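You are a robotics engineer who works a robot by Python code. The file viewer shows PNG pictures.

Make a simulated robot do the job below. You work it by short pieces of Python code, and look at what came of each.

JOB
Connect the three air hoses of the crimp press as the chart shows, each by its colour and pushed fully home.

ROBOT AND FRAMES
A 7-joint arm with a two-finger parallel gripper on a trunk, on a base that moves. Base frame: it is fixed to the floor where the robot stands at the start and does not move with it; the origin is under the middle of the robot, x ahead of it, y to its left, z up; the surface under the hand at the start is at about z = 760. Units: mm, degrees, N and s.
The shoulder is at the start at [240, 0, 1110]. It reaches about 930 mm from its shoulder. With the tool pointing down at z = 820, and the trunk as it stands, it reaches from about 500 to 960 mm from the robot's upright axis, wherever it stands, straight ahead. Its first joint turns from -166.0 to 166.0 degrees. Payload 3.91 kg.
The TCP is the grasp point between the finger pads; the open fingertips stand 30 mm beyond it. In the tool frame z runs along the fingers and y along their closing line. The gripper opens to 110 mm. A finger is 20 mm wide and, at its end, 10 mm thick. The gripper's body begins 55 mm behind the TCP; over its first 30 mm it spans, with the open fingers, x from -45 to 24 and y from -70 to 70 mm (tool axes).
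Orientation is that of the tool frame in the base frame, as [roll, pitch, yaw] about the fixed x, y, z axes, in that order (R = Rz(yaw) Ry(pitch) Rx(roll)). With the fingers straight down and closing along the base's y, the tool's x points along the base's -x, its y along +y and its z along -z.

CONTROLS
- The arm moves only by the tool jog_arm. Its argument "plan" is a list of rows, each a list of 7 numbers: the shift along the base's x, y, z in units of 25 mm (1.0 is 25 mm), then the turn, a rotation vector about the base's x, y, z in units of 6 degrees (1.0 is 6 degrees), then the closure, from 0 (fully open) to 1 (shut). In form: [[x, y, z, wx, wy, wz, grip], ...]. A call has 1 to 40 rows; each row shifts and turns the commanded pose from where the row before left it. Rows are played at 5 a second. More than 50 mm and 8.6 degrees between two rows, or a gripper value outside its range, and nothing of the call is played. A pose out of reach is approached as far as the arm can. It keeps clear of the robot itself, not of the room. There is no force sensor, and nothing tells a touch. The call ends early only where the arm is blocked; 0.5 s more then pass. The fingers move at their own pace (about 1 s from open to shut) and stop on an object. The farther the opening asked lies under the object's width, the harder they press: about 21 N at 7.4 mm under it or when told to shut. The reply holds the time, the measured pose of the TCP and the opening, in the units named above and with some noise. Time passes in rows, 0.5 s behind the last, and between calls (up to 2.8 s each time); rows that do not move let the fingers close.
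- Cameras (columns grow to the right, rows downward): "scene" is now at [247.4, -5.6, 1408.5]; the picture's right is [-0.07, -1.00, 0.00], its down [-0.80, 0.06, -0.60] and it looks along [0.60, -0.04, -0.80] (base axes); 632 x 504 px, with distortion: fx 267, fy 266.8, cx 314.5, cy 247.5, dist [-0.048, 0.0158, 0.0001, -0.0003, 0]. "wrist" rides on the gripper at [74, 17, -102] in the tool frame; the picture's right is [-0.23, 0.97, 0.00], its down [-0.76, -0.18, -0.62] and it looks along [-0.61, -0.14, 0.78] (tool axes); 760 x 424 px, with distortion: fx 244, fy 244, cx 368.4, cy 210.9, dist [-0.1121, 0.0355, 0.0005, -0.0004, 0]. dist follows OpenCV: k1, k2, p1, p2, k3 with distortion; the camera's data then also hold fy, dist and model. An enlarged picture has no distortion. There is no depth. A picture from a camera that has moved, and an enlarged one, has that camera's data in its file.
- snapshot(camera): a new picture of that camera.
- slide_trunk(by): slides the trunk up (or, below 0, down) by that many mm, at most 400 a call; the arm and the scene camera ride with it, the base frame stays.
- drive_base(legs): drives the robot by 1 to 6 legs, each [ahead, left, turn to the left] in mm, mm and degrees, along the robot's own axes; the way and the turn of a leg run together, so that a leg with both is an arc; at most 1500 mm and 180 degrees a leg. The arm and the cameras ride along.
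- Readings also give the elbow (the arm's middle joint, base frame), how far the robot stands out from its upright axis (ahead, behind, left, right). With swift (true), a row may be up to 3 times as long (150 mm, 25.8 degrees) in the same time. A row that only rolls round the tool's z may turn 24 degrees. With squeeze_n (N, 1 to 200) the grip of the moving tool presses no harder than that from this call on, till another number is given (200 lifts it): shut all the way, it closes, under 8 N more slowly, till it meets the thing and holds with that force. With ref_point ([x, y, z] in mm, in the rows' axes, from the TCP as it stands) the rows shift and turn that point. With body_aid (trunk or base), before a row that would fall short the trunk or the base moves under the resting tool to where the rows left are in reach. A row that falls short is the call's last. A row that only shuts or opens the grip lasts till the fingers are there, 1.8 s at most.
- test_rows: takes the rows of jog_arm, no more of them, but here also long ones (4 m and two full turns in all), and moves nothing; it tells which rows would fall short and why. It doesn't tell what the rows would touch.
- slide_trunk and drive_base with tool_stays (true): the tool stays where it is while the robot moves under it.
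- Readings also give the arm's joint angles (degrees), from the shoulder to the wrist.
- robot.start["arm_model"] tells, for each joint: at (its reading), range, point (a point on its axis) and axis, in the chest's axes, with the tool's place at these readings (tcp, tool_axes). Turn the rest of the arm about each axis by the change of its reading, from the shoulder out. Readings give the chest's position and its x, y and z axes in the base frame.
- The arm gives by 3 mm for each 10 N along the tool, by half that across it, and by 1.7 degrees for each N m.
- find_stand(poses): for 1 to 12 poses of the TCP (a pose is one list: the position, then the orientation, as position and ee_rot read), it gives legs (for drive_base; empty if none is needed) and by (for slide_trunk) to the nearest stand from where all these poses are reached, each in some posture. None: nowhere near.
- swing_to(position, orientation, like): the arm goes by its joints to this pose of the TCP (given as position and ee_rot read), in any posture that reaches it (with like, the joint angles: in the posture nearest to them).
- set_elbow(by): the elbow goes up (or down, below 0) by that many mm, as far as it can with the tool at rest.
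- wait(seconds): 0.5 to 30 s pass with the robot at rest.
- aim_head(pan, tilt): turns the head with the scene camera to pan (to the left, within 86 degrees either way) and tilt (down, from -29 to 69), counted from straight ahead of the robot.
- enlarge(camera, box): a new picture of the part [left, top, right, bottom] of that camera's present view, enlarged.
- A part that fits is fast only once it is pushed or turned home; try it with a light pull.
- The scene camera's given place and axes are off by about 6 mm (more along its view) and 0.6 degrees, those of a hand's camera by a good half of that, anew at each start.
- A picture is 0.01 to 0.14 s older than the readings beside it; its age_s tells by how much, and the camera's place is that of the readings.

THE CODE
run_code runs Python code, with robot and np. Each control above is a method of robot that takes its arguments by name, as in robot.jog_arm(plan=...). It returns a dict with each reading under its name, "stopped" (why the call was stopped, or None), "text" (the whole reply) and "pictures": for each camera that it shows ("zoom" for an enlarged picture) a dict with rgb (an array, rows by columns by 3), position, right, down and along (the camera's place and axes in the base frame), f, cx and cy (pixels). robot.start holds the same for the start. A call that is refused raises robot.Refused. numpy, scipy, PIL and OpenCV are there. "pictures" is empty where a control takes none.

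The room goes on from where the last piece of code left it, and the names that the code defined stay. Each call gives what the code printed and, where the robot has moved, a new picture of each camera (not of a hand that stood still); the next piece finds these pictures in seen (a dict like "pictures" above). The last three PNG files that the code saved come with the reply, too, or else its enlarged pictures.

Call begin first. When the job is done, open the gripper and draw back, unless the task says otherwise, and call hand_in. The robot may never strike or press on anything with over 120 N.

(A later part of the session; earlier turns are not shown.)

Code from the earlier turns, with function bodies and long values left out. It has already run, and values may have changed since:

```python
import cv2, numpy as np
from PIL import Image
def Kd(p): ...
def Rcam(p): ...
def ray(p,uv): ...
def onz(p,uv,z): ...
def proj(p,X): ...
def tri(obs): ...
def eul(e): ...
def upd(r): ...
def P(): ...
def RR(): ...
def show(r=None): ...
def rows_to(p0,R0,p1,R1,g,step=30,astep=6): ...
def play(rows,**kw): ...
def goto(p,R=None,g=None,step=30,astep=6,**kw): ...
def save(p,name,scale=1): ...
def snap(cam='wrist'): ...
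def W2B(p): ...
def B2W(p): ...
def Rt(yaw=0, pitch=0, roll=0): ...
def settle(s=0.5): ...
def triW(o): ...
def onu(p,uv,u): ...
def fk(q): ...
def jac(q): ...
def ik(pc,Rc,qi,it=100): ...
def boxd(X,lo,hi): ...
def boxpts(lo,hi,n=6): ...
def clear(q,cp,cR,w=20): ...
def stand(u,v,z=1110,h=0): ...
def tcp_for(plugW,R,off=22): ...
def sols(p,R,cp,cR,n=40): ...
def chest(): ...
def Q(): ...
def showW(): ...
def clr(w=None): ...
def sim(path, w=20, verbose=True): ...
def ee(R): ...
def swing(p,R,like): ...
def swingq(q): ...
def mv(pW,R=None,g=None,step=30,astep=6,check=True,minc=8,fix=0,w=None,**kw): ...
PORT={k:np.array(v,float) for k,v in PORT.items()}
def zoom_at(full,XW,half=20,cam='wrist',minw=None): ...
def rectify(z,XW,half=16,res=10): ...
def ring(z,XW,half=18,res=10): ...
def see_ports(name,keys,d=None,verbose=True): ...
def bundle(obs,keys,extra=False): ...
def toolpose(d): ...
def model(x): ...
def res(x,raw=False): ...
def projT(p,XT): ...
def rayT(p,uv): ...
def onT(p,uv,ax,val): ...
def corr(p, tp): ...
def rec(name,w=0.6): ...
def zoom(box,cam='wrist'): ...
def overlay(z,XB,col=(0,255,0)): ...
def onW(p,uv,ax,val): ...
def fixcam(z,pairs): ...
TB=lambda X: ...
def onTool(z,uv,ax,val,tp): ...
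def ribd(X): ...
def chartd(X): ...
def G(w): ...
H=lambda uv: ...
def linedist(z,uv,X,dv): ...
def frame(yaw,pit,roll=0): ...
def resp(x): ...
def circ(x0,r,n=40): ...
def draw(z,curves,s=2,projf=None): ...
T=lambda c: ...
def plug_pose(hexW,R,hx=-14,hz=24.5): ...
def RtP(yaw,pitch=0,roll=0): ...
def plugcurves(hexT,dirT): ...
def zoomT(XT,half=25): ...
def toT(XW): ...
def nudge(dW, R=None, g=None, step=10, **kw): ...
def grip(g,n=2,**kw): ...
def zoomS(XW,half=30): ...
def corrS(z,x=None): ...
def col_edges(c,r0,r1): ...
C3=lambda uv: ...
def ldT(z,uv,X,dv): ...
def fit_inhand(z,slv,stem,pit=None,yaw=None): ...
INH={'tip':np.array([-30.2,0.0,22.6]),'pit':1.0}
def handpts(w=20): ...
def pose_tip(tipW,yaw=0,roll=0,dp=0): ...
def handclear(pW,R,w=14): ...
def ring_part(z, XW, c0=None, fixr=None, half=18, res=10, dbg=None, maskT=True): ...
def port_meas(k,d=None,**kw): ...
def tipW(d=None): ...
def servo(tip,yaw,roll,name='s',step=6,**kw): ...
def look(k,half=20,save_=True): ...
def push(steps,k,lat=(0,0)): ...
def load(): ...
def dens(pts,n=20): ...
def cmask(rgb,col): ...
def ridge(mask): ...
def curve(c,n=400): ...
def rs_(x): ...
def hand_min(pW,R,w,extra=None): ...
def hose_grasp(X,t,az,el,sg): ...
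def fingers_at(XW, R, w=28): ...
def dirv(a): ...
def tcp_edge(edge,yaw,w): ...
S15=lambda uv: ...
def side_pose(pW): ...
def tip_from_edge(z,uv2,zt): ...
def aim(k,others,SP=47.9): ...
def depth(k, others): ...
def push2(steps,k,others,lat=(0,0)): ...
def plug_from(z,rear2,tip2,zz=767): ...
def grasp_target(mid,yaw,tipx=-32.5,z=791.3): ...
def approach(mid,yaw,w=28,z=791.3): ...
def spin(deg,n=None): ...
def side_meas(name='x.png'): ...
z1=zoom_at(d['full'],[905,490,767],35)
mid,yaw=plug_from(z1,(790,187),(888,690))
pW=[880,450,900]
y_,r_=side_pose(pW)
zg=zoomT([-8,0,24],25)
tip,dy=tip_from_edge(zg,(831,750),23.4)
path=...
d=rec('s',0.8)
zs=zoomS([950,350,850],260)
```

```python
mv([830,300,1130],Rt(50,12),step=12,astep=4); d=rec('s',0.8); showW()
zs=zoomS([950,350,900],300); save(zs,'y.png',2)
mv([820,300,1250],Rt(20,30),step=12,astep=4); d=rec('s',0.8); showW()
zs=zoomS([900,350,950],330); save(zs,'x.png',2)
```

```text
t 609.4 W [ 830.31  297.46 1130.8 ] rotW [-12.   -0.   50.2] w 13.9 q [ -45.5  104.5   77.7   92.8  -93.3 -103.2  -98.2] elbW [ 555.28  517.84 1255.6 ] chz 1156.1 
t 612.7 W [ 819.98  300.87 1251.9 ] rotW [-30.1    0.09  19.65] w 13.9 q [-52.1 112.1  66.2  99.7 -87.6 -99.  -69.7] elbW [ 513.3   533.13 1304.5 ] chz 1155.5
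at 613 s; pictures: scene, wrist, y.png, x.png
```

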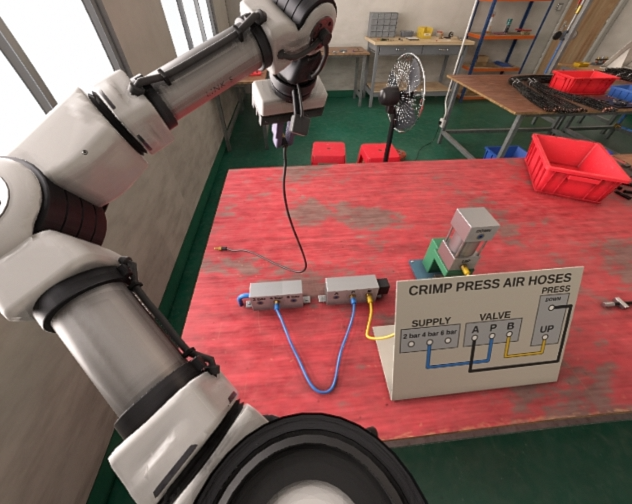

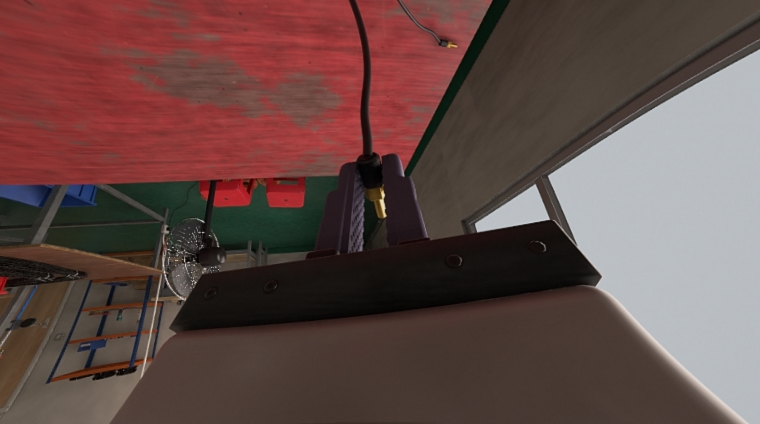

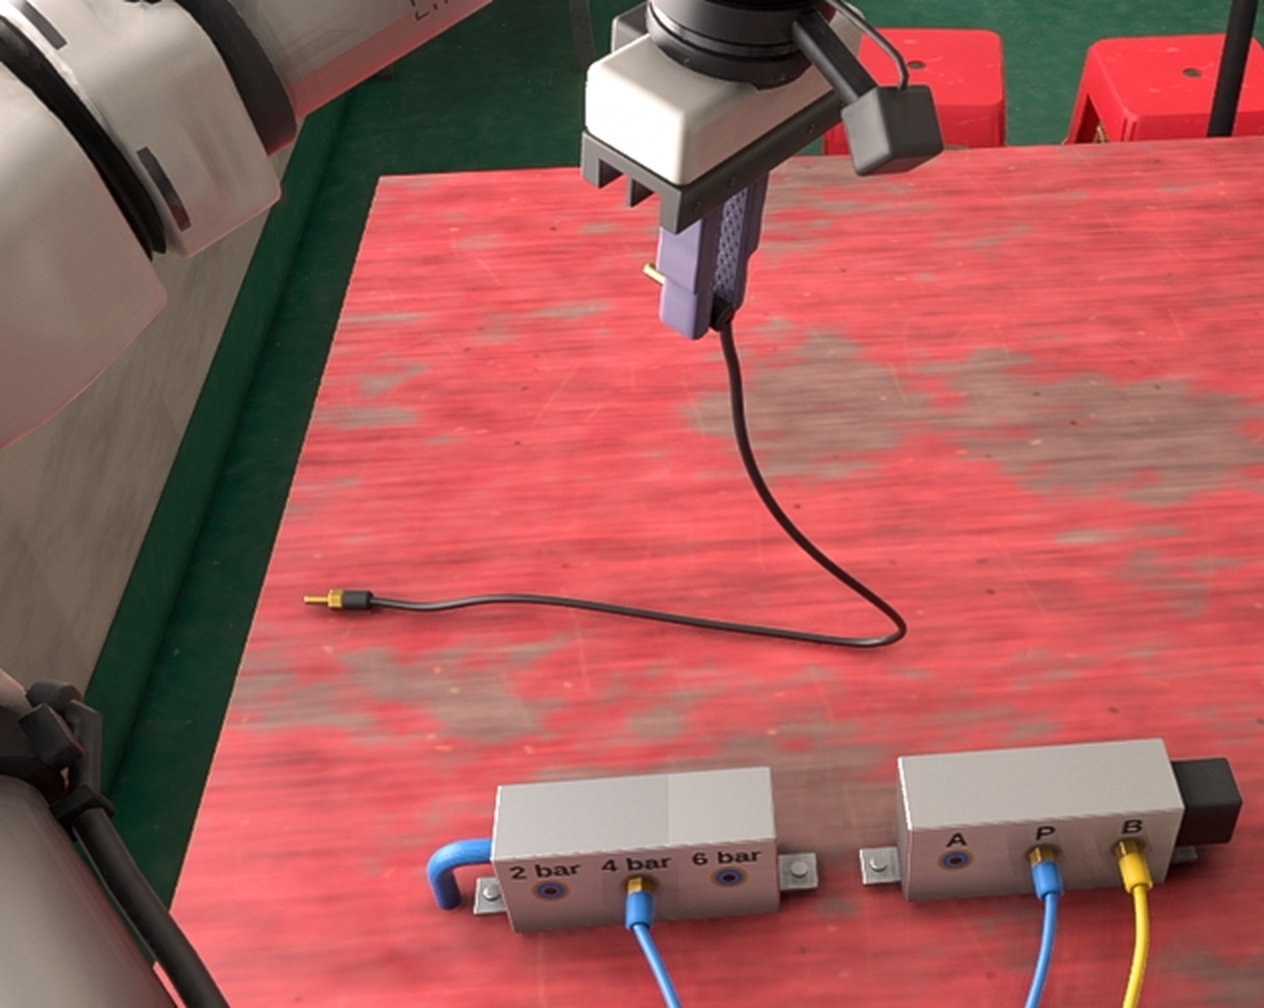

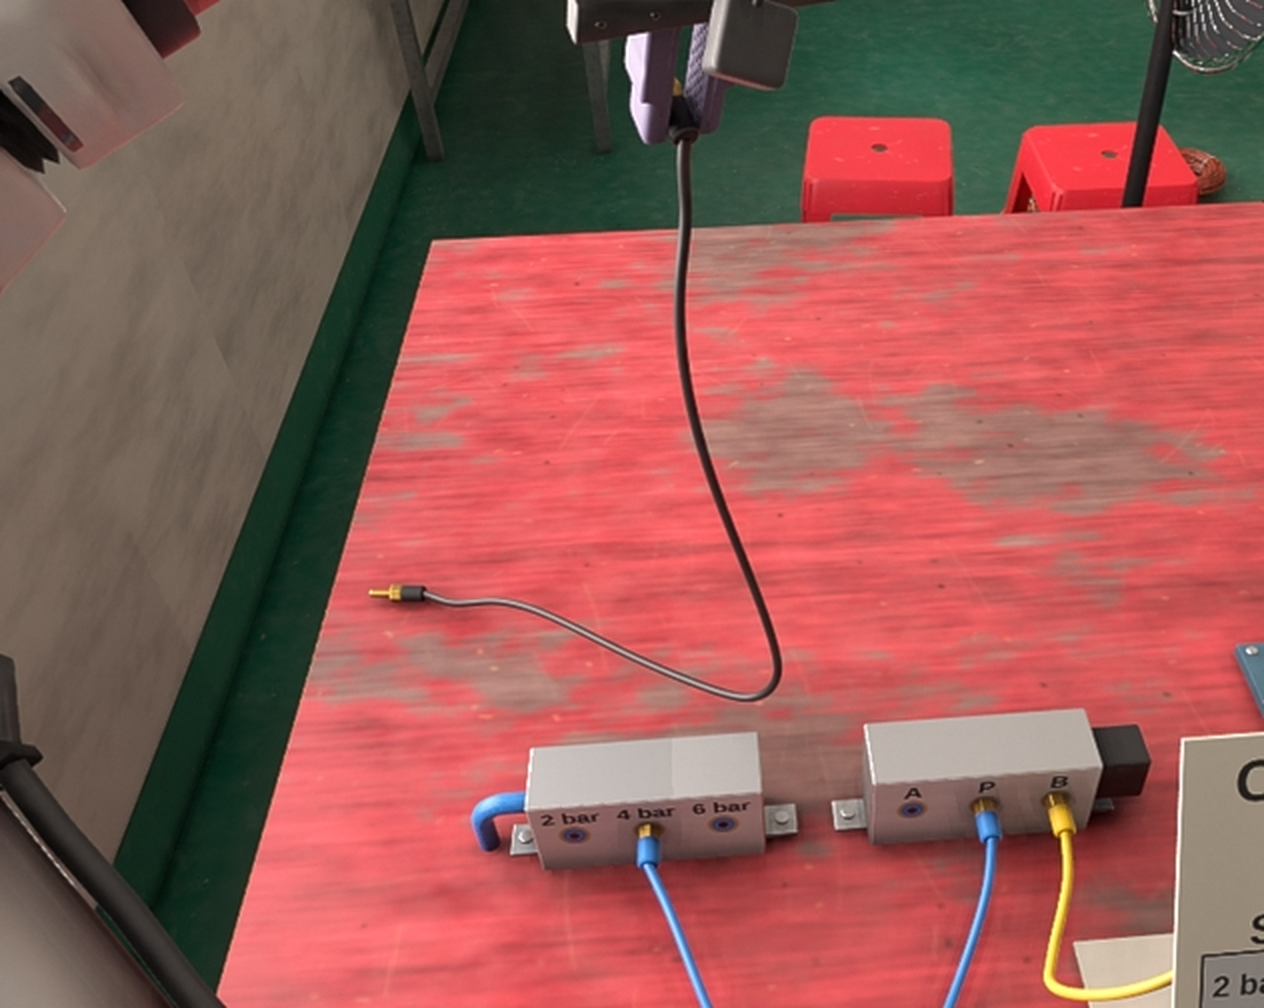

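```python
for roll in [0,-10,-20,-30,-40,-50]:
    p,R=pose_tip(PORT['DOWN']+[-15,0,0],0,roll)
    path=[(W2B([790,150,1180]),Rt(0,15,roll/2)),(W2B([720,0,1120]),Rt(0,5,roll)),(W2B(p+[0,30,25]),R),(W2B(p),R),(W2B(p+[33,0,0]),R)]
    ok,worst,q=sim(path,24,False); print(roll,p.round(),ok,worst,q.round())
print(robot.start['arm_model']['joints'] if 'joints' in robot.start['arm_model'] else robot.start['arm_model'])
```

```text
0 [ 699. -160. 1036.] True {'upper': ('chart', 143), 'fore': ('chart', 137), 'wrist': ('press', 61), 'body': ('press', 47), 'cam': ('chart', 108), 'fing': ('press', 3), 'plug': ('press', 0)} [ 13.  98.  88.  64. -98. -95. -77.]
-10 [ 699. -156. 1036.] True {'upper': ('chart', 154), 'fore': ('chart', 135), 'wrist': ('press', 59), 'body': ('press', 40), 'cam': ('chart', 100), 'fing': ('press', 3), 'plug': ('press', 0)} [  5.  95.  84.  73. -97. -87. -79.]
-20 [ 699. -152. 1035.] True {'upper': ('chart', 166), 'fore': ('chart', 126), 'wrist': ('press', 53), 'body': ('press', 36), 'cam': ('chart', 88), 'fing': ('press', 3), 'plug': ('press', 0)} [ -1.  92.  81.  81. -96. -80. -80.]
-30 [ 699. -148. 1033.] True {'upper': ('chart', 176), 'fore': ('chart', 111), 'wrist': ('press', 48), 'body': ('press', 31), 'cam': ('chart', 73), 'fing': ('press', 3), 'plug': ('press', 0)} [ -6.  87.  79.  87. -93. -72. -80.]
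-40 [ 699. -145. 1030.] True {'upper': ('chart', 186), 'fore': ('chart', 91), 'wrist': ('press', 44), 'body': ('press', 30), 'cam': ('chart', 56), 'fing': ('press', 3), 'plug': ('press', 0)} [-11.  81.  77.  93. -91. -65. -78.]
-50 [ 699. -142. 1027.] True {'upper': ('chart', 196), 'fore': ('chart', 68), 'wrist': ('press', 43), 'body': ('press', 28), 'cam': ('chart', 36), 'fing': ('press', 3), 'plug': ('press', 0)} [-15.  74.  75.  96. -89. -58. -75.]
{'at': [83.93, 111.37, -51.2, 119.87, -50.12, 108.94, -129.53], 'range': [[-164.0, 164.0], [-66.0, 124.0], [-147.0, 147.0], [2.0, 147.0], [-164.0, 164.0], [-115.0, 115.0], [-172.0, 172.0]], 'point': [[100.0, 0.0, 100.0], [100.0, 0.0, 0.0], [110.6, -100.0, 39.4], [161.9, -322.5, 151.8], [247.5, -261.3, 210.6], [394.9, -82.7, 290.0], [394.9, -82.7, 220.0]], 'axis': [[0.0, 0.0, -1.0], [-0.9944, -0.1057, 0.0], [0.0984, -0.926, 0.3644], [-0.6531, 0.2162, 0.7258], [0.6021, 0.7295, 0.3245], [-0.7712, 0.6366, -0.0001], [0.0, -0.0001, -1.0]], 'slides': [False, False, False, False, False, False, False], 'tcp': [394.9, -82.8, 85.0], 'tool_axes': [[-1.0, 0.0001, 0.0], [0.0001, 1.0, -0.0001], [0.0, -0.0001, -1.0]]}
at 613 s; pictures: none, as the robot has not moved
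```

```python
mv([780,150,1180],Rt(0,15),step=12,astep=4); d=rec('s'); showW()
mv([700,-10,1120],Rt(0,5),step=10,astep=4); d=rec('s',0.8); showW()
zs=zoomS([880,200,850],380); save(zs,'x.png',2)
```

```text
t 617.4 W [ 780.18  148.4  1179.  ] rotW [-15.2   -0.29   0.22] w 13.9 q [-35.7 107.4  71.  100.4 -96.8 -98.9 -67.9] elbW [ 582.37  462.57 1272.2 ] chz 1155.7 
t 622.6 W [ 701.25   -7.8  1119.2 ] rotW [-4.8  -0.1   0.19] w 13.9 q [ -14.3  105.7   78.7   97.5 -102.4  -98.3  -85.9] elbW [ 629.19  343.59 1260.1 ] chz 1155.3
at 623 s; pictures: scene, wrist, x.png
```

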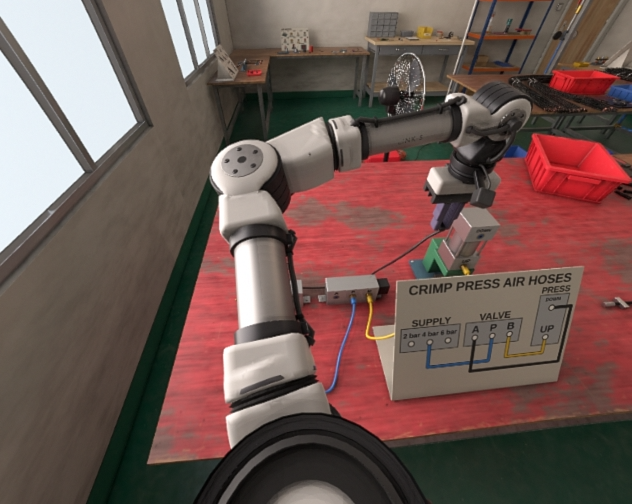

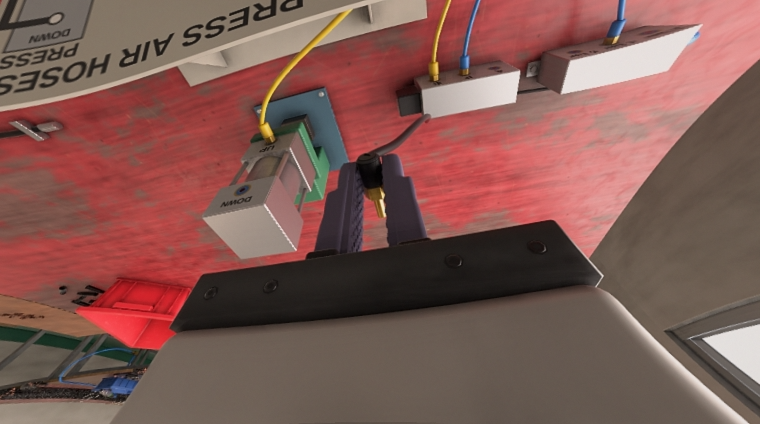

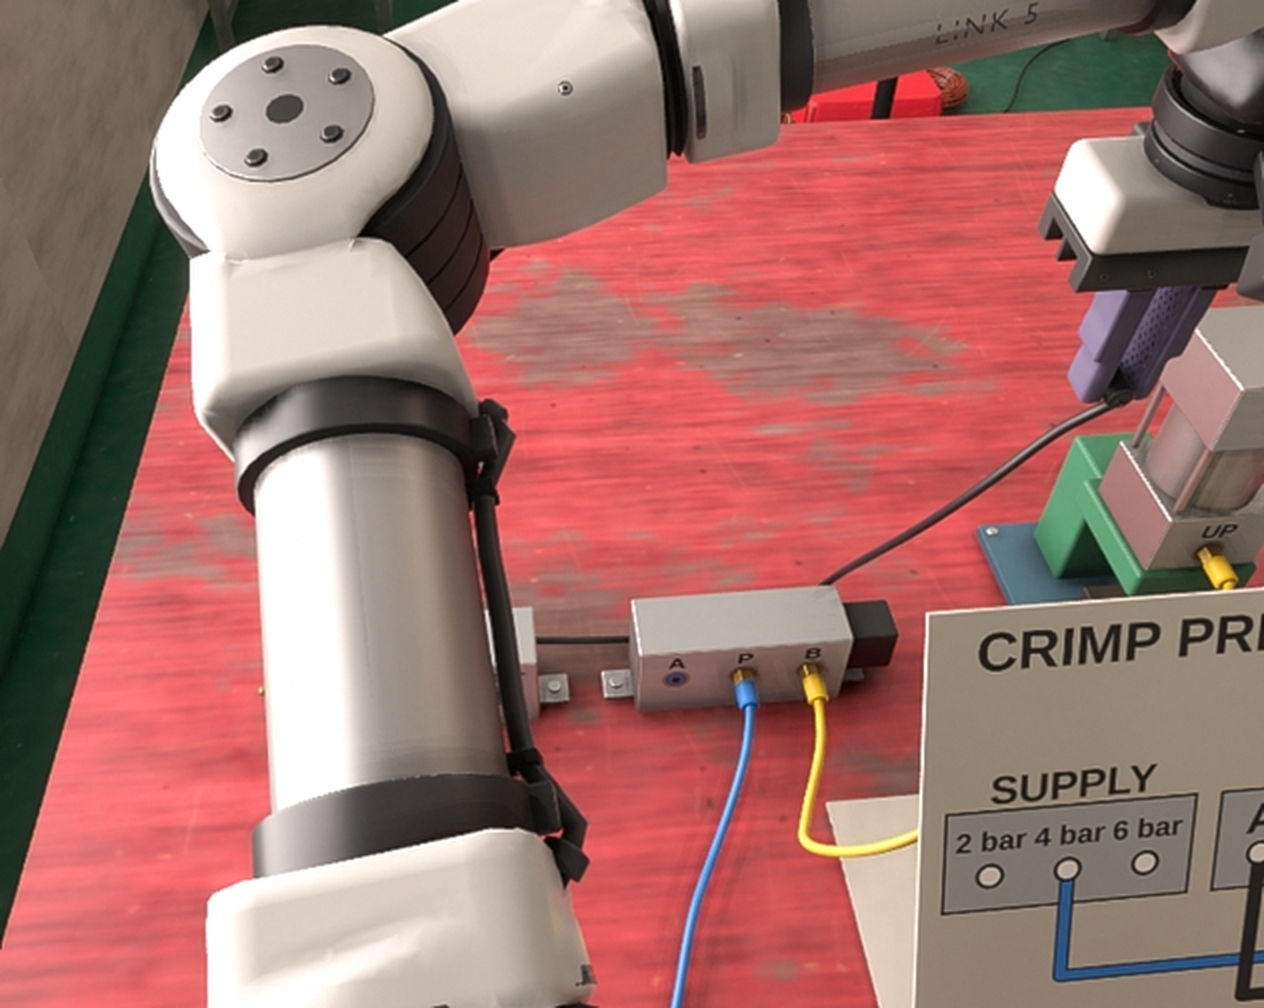

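```python
zc=corrS(zs); print(onW(zc,H((261,690)),2,767), onW(zc,H((580,639)),2,763),onW(zc,H((580,639)),0,800))
z1=zoom_at(d['full'],[790,500,770],80); save(z1,'x.png',2)
zs2=zoomS([790,520,770],70); save(zs2,'y.png',2)
z2=zoom_at(d['full'],[800,180,790],160); save(z2,'z.png',2)
```

```text
[785.38 489.2  767.  ] [813.8  250.77 763.  ] [800.   251.68 781.9 ]
at 623 s; pictures: x.png, y.png, z.png
```

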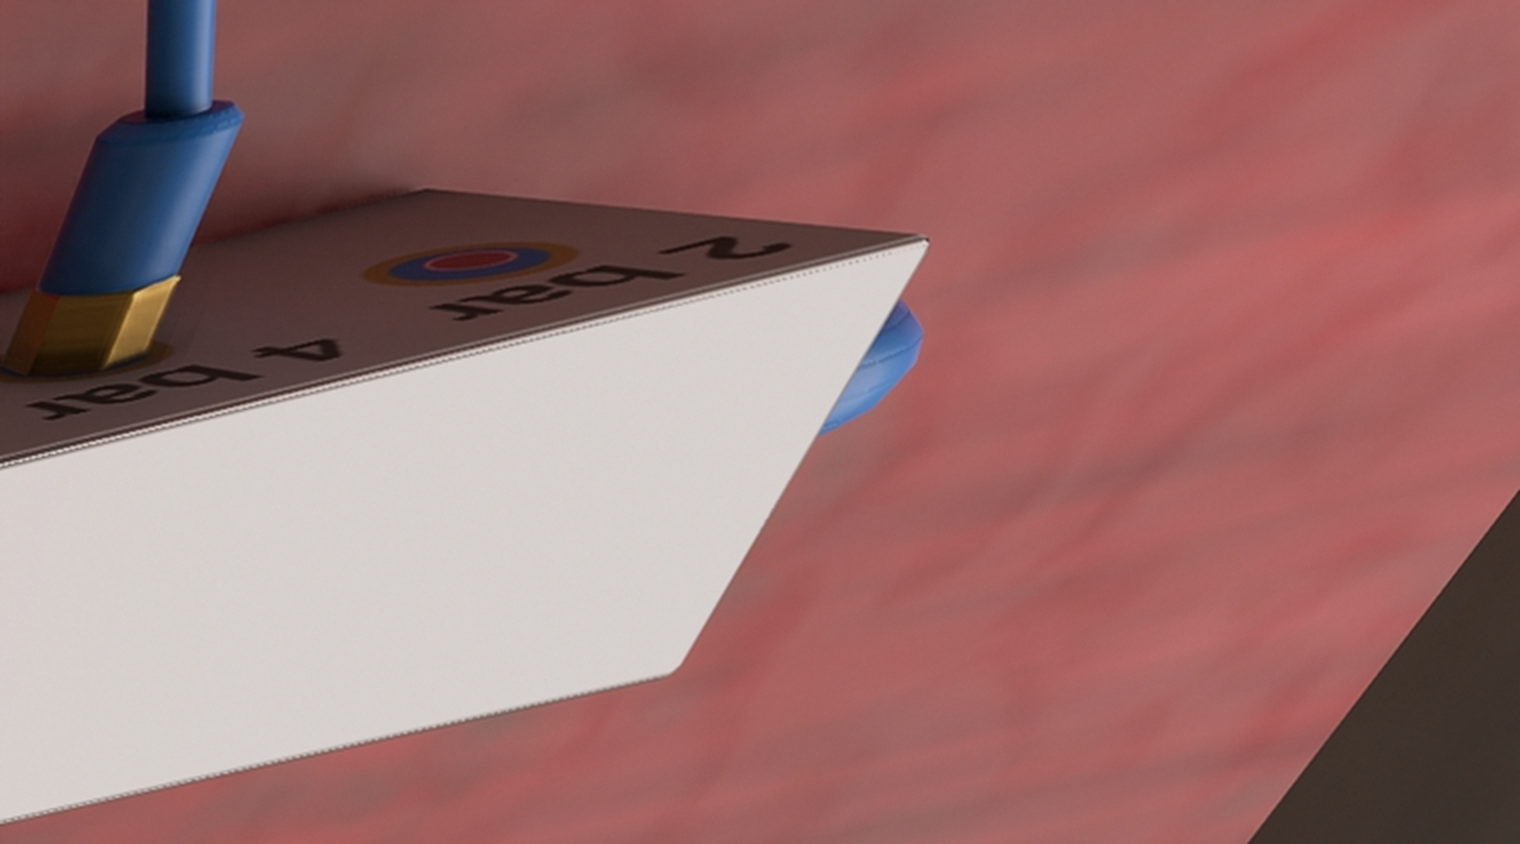

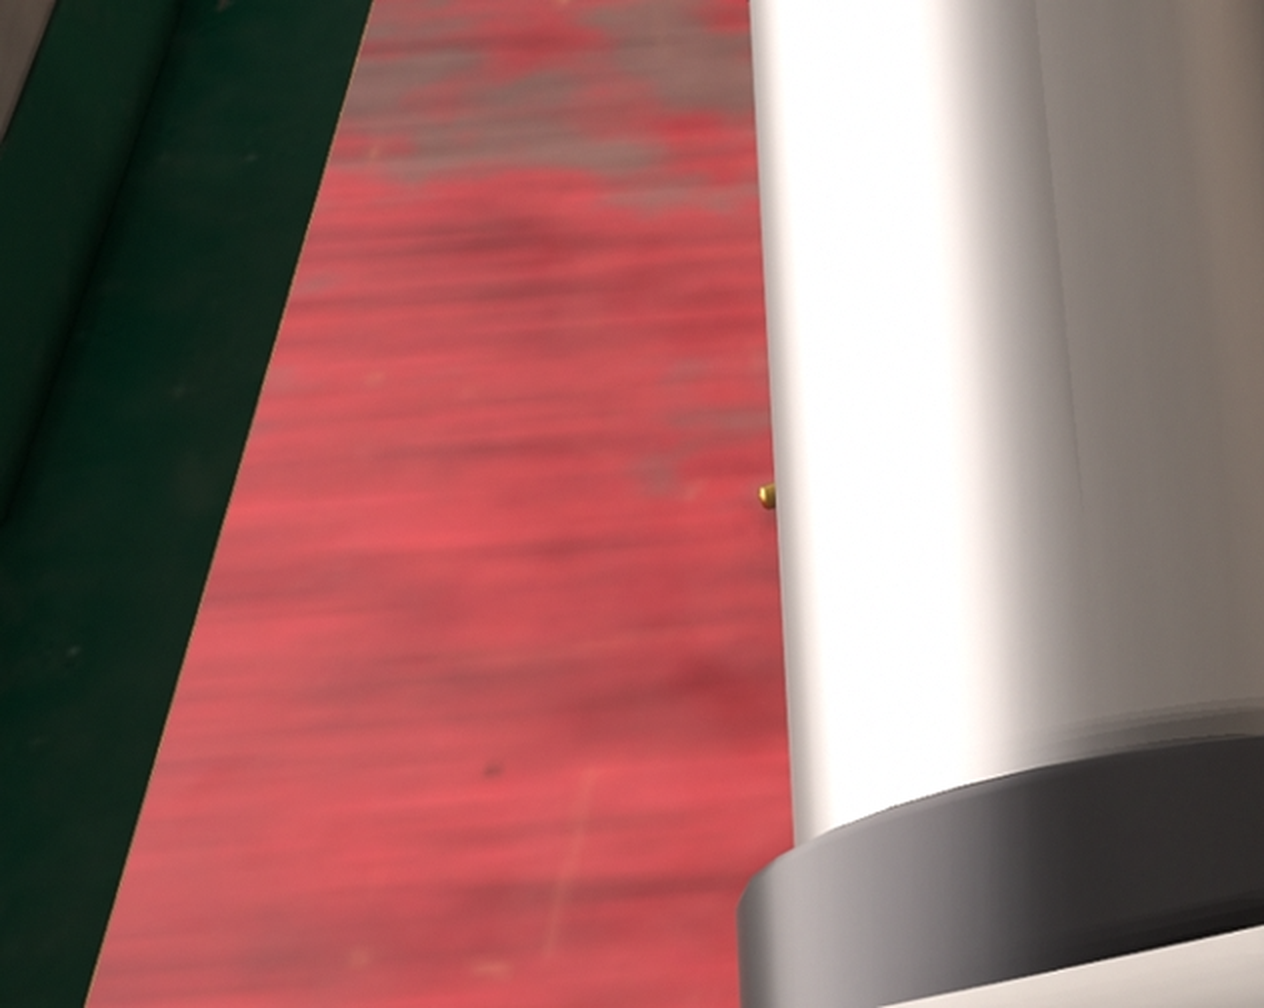

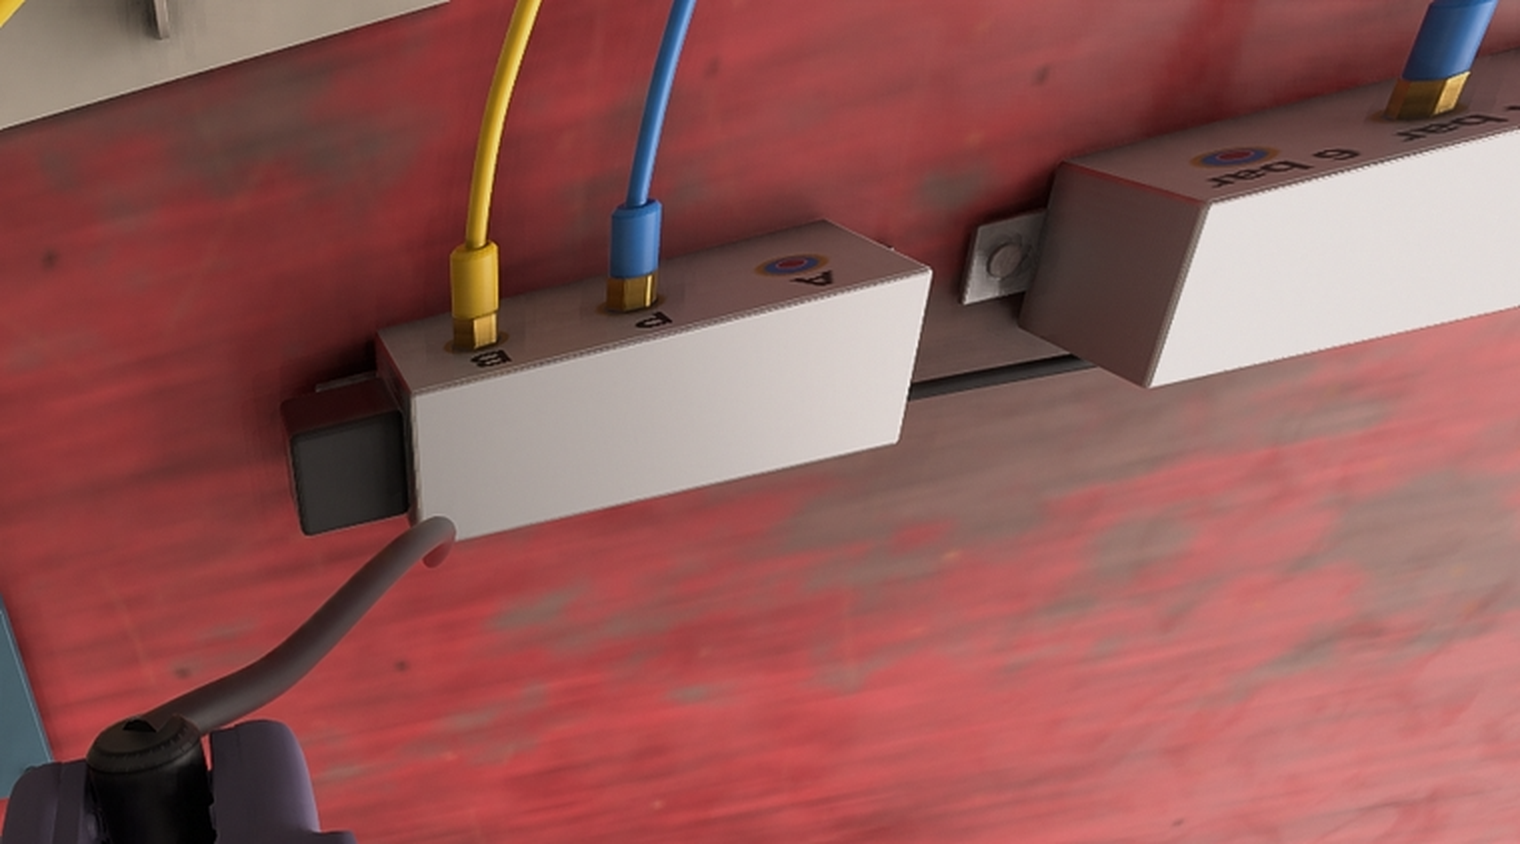

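```python
p,R=pose_tip(PORT['DOWN']+[-22,0,0],0,0)
mv([690,-100,1065],R,step=8,astep=4); d=rec('s'); showW(); print(load()[:2])
mv(p,R,step=8,minc=5); d=rec('s',0.8); showW(); print(load()[:2],clr())
zg=zoomT([-8,0,24],25); save(zg,'z.png',2)
zs=zoomS([800,150,850],380); save(zs,'x.png',2)
```

```text
t 626.6 W [ 688.12 -100.35 1063.8 ] rotW [ 2.1   0.3  -0.11] w 13.9 q [   0.6  100.1   84.1   84.5 -101.6  -97.   -86.6] elbW [ 636.89  253.85 1222.6 ] chz 1155.7 
('tilt', array([0., 0.]))
t 629.7 W [ 692.48 -160.07 1037.2 ] rotW [ 2.2  -0.3  -0.09] w 13.9 q [ 10.5  98.   87.1  72.8 -98.9 -95.1 -84.1] elbW [ 630.11  192.85 1207.2 ] chz 1154.8 
('tilt', array([0., 0.])) {'upper': ('chart', 150), 'fore': ('chart', 139), 'wrist': ('press', 72), 'body': ('press', 49), 'cam': ('chart', 110), 'fing': ('press', 41), 'plug': ('press', 21)}
at 630 s; pictures: scene, wrist, z.png, x.png
```

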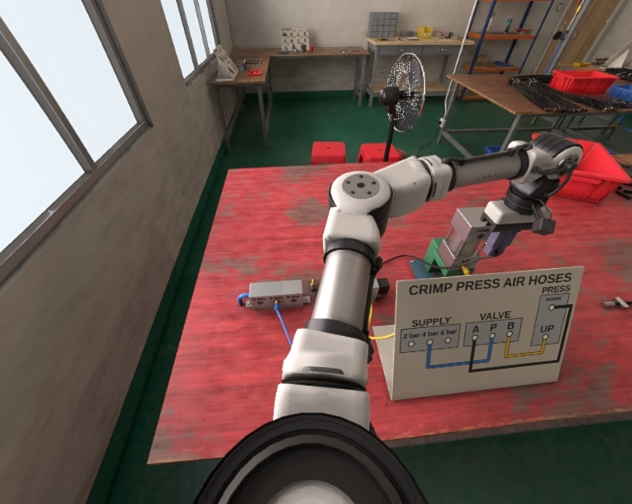

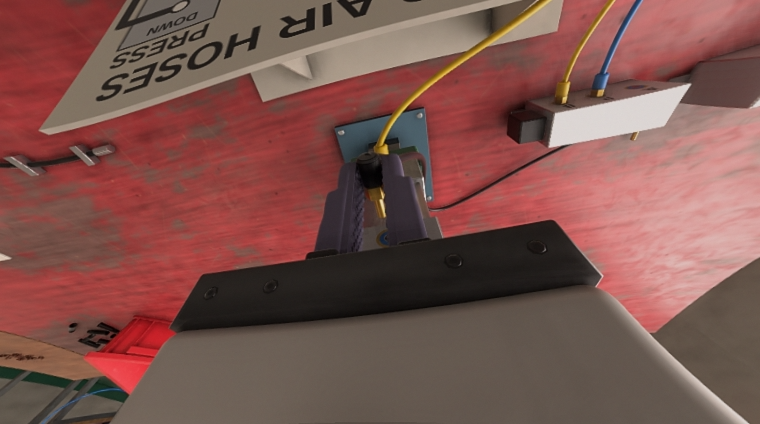

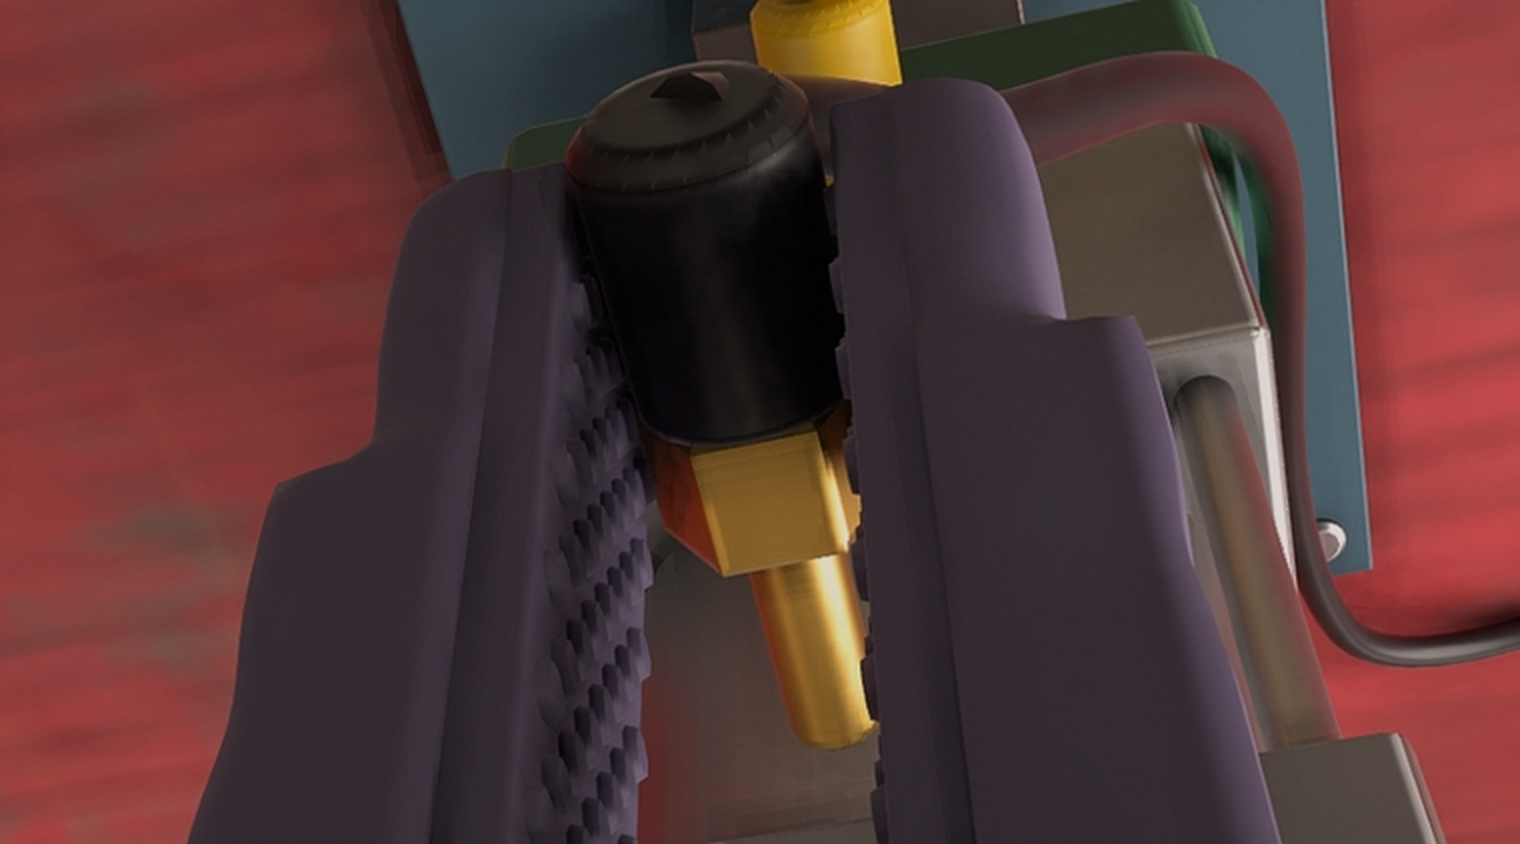

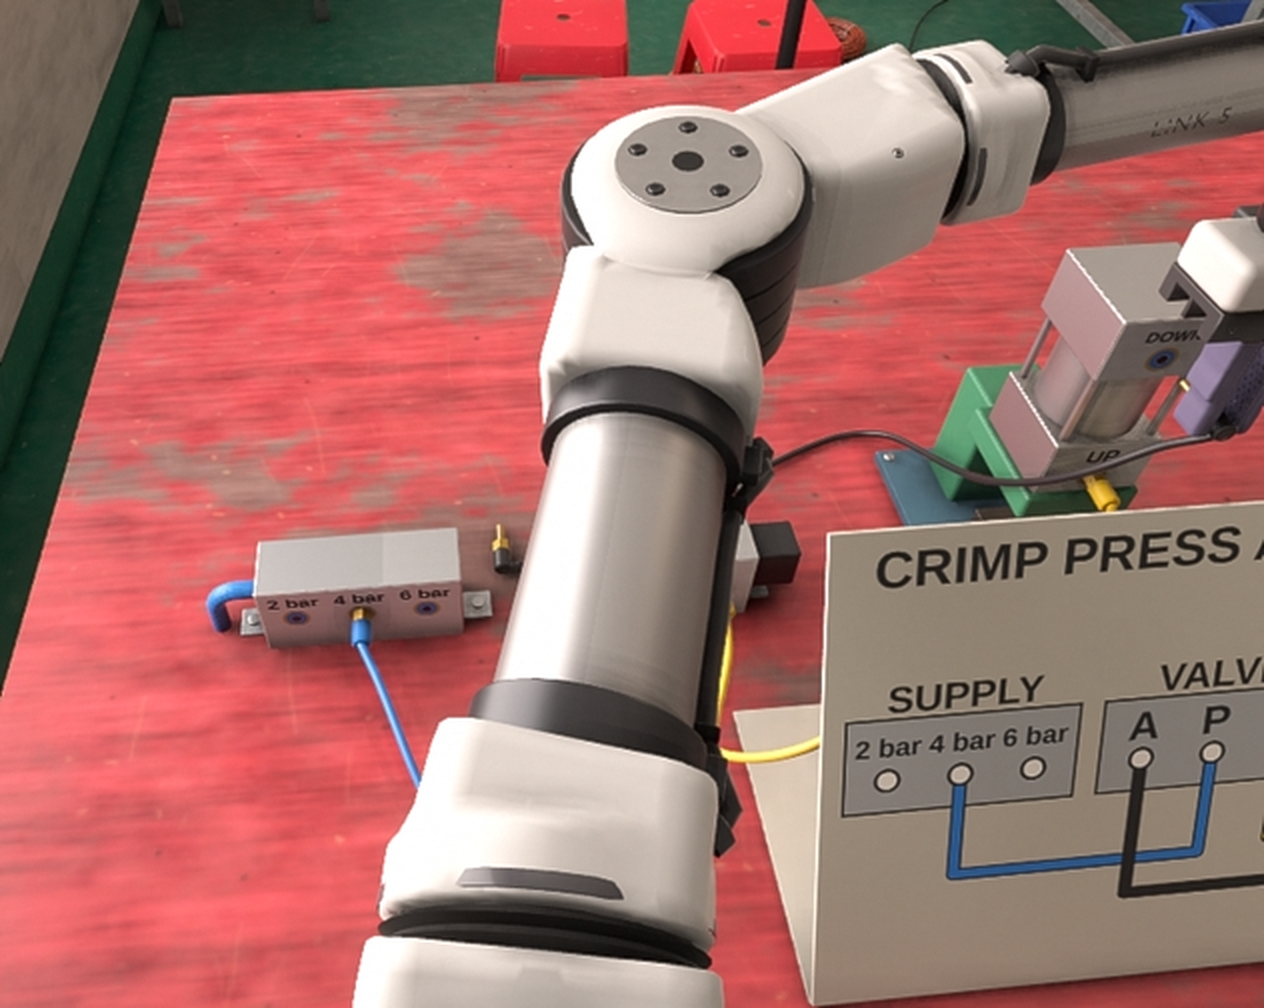

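```python
print(tip_from_edge(zg,(831,748),23.4))
d=servo(PORT['DOWN']+[-12,0,0],0,0); showW()
f,z=look('DOWN')
zs=zoomS(PORT['DOWN']+[-10,0,0],30); save(zs,'z.png',2)
```

```text
(array([-31.38,   0.  ,  23.4 ]), np.float64(0.2565535390555098))
t 631.6 W [ 701.68 -160.59 1037.3 ] rotW [ 2.1   0.2  -0.01] w 13.9 q [  11.1   98.9   88.7   70.6 -100.   -94.7  -82.5] elbW [ 626.24  188.88 1211.2 ] chz 1154.5 
ring-tip [12.15  1.36  0.33] n 54 | by size [12.78  1.25 -0.39] tip [ 732.65 -160.45 1012.51]
at 632 s; pictures: scene, wrist, y.png, x.png, z.png
```

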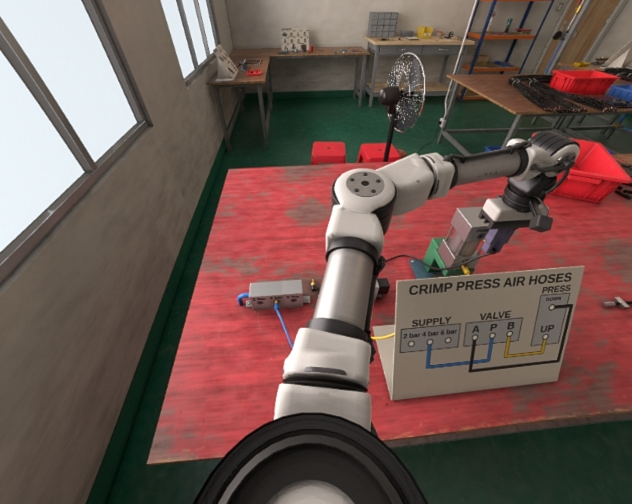

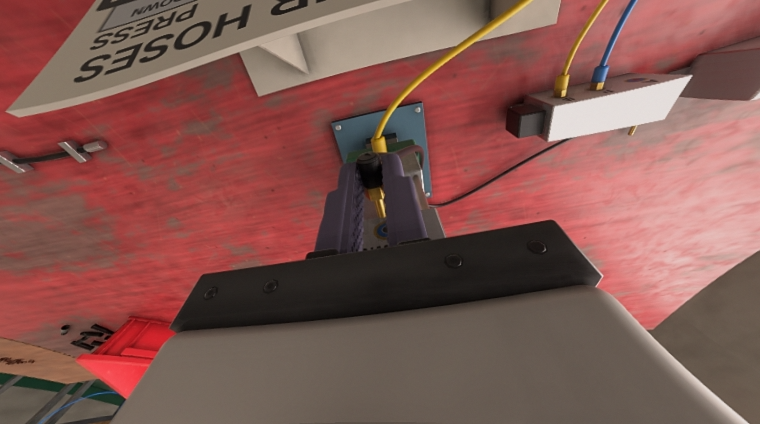

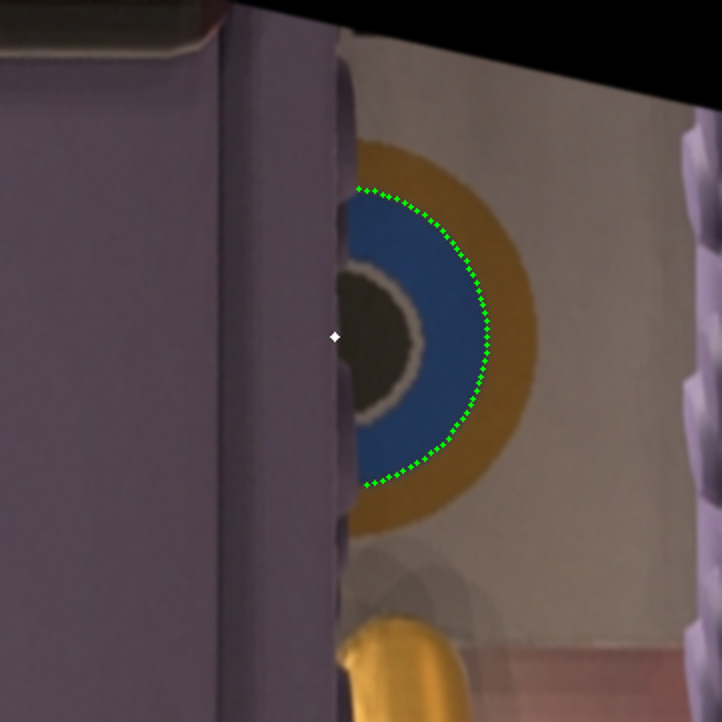

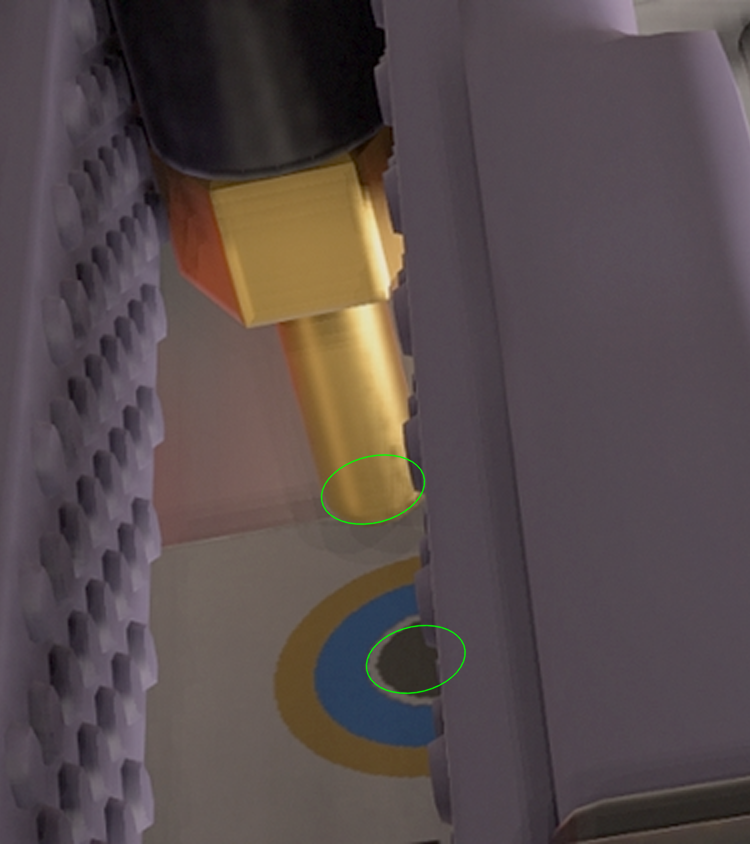

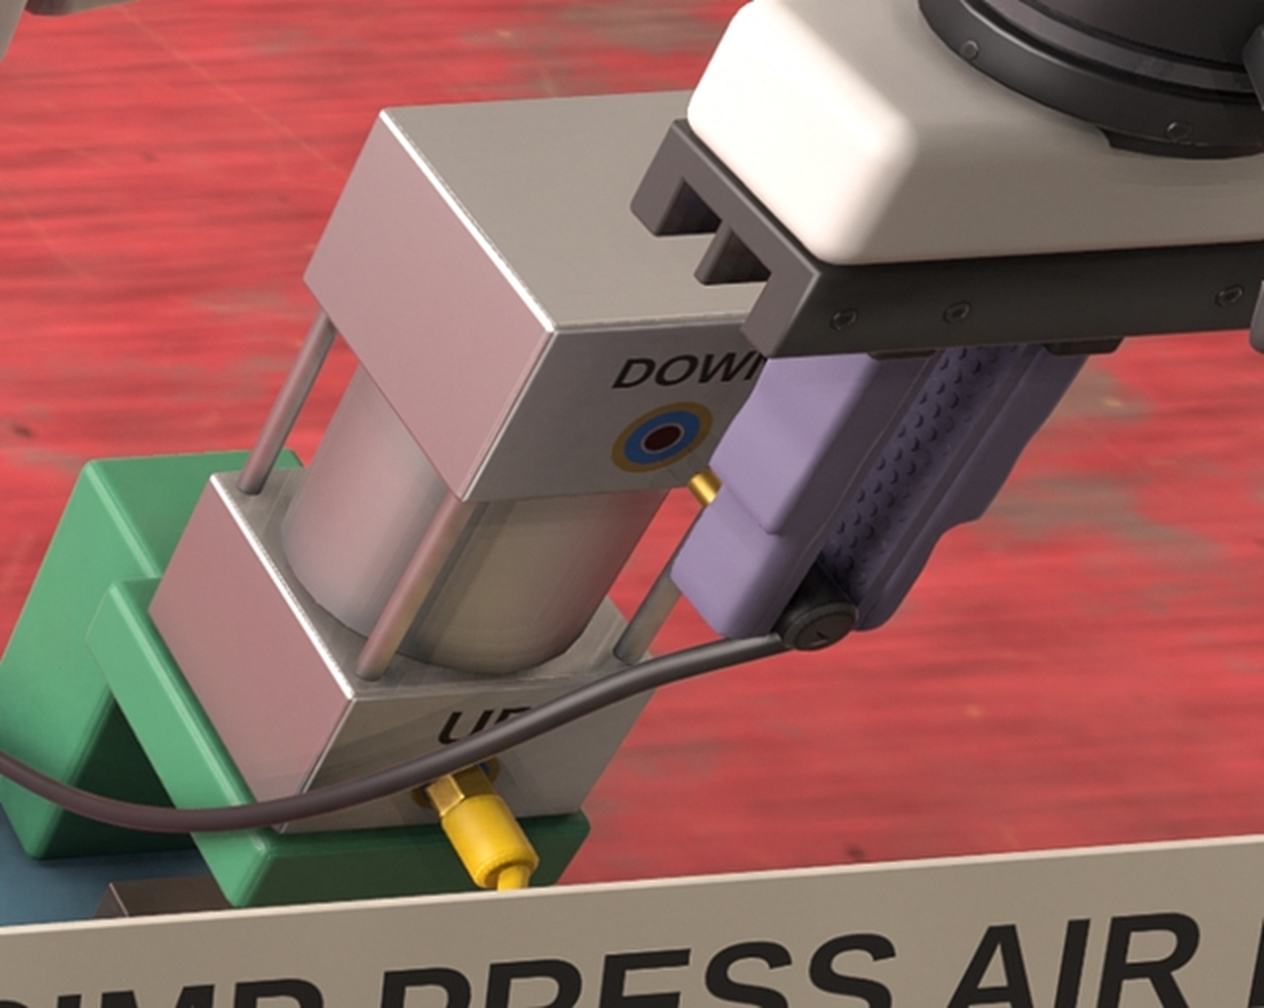

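```python
zc=corrS(zs); t=tipW(); uvt=proj(zc,W2B(t))[0]; print('pred tip px2',uvt*2+0.5, 'ring pred',proj(zc,W2B(f[0]))[0]*2+0.5)
cam=B2W(d['full']['position'])
for s in [0.99,0.995,1,1.005,1.01]:
    X=cam+(f[0]-cam)*s; print(s,X-t,(proj(zc,W2B(X))[0]-uvt)*2)
Image.fromarray(cv2.resize(zs['rgb'][190:270,295:385],None,fx=12,fy=12,interpolation=cv2.INTER_CUBIC)).save('x.png')
```

```text
pred tip px2 [700.34 483.18] ring pred [663.8  442.59]
0.99 [11.03  1.49  1.63] [-31.57 -41.46]
0.995 [11.59  1.43  0.98] [-34.06 -41.02]
1 [12.15  1.36  0.33] [-36.54 -40.58]
1.005 [12.71  1.29 -0.32] [-39.01 -40.15]
1.01 [13.27  1.23 -0.97] [-41.48 -39.71]
at 632 s; pictures: x.png
```

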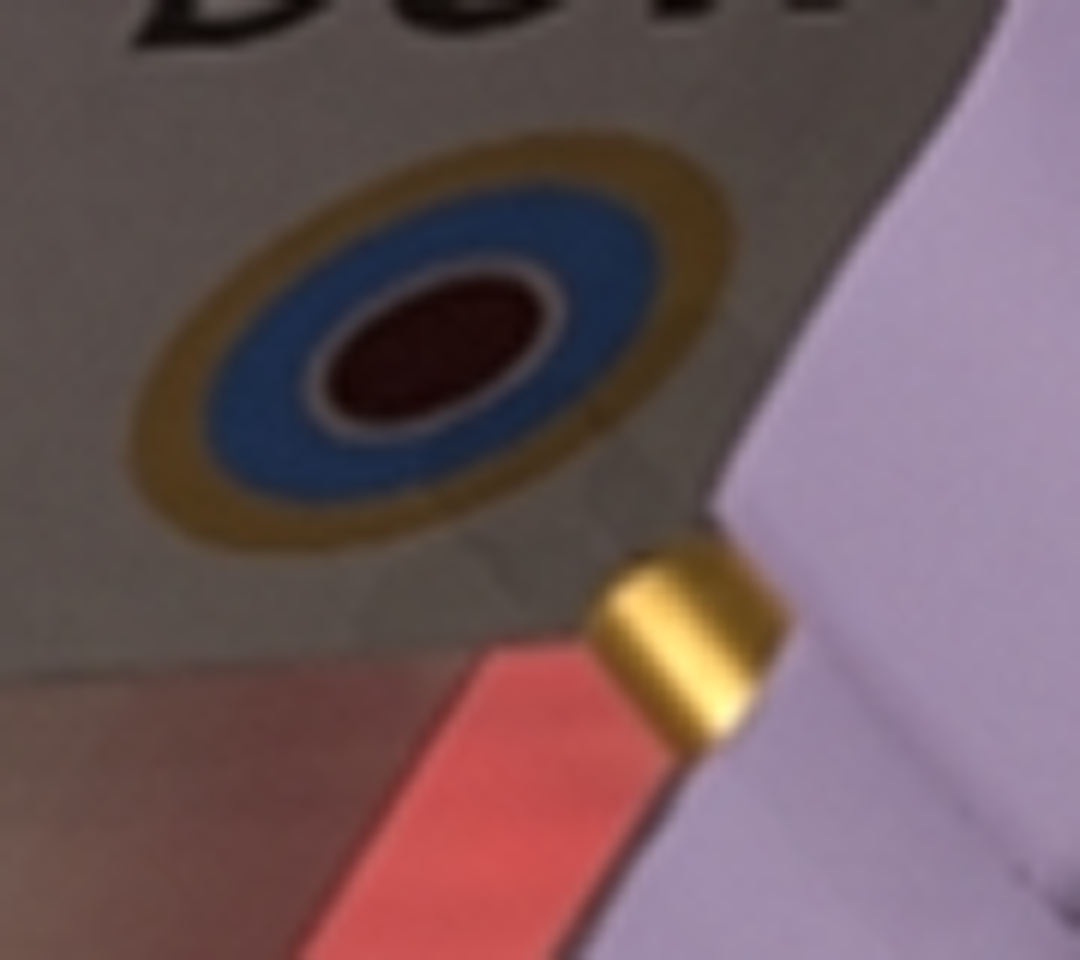

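```python
def sceneport(k,name='z.png'):
    zs=zoomS(PORT[k]+[-10,0,0],30); zc=corrS(zs); uv=proj(zc,W2B(PORT[k]))[0].astype(int)
    im=cv2.resize(zs['rgb'][uv[1]-40:uv[1]+40,uv[0]-40:uv[0]+50],None,fx=10,fy=10,interpolation=cv2.INTER_CUBIC)
    Image.fromarray(im).save(name); return im
nudge([10,1.3,0.2],step=3); d=rec('s'); showW(); f,z=look('DOWN'); sceneport('DOWN');
```

```text
t 633.4 W [ 712.86 -159.1  1035.9 ] rotW [ 2.1   0.2  -0.01] w 13.9 q [ 11.3  98.6  88.6  68.5 -99.6 -95.  -80.6] elbW [ 627.21  184.88 1208.  ] chz 1154.5 
ring-tip [ 1.05 -0.24  0.74] n 53 | by size [ 1.25 -0.28  0.5 ] tip [ 743.75 -158.92 1011.28]
at 633 s; pictures: scene, wrist, y.png, x.png, z.png
```

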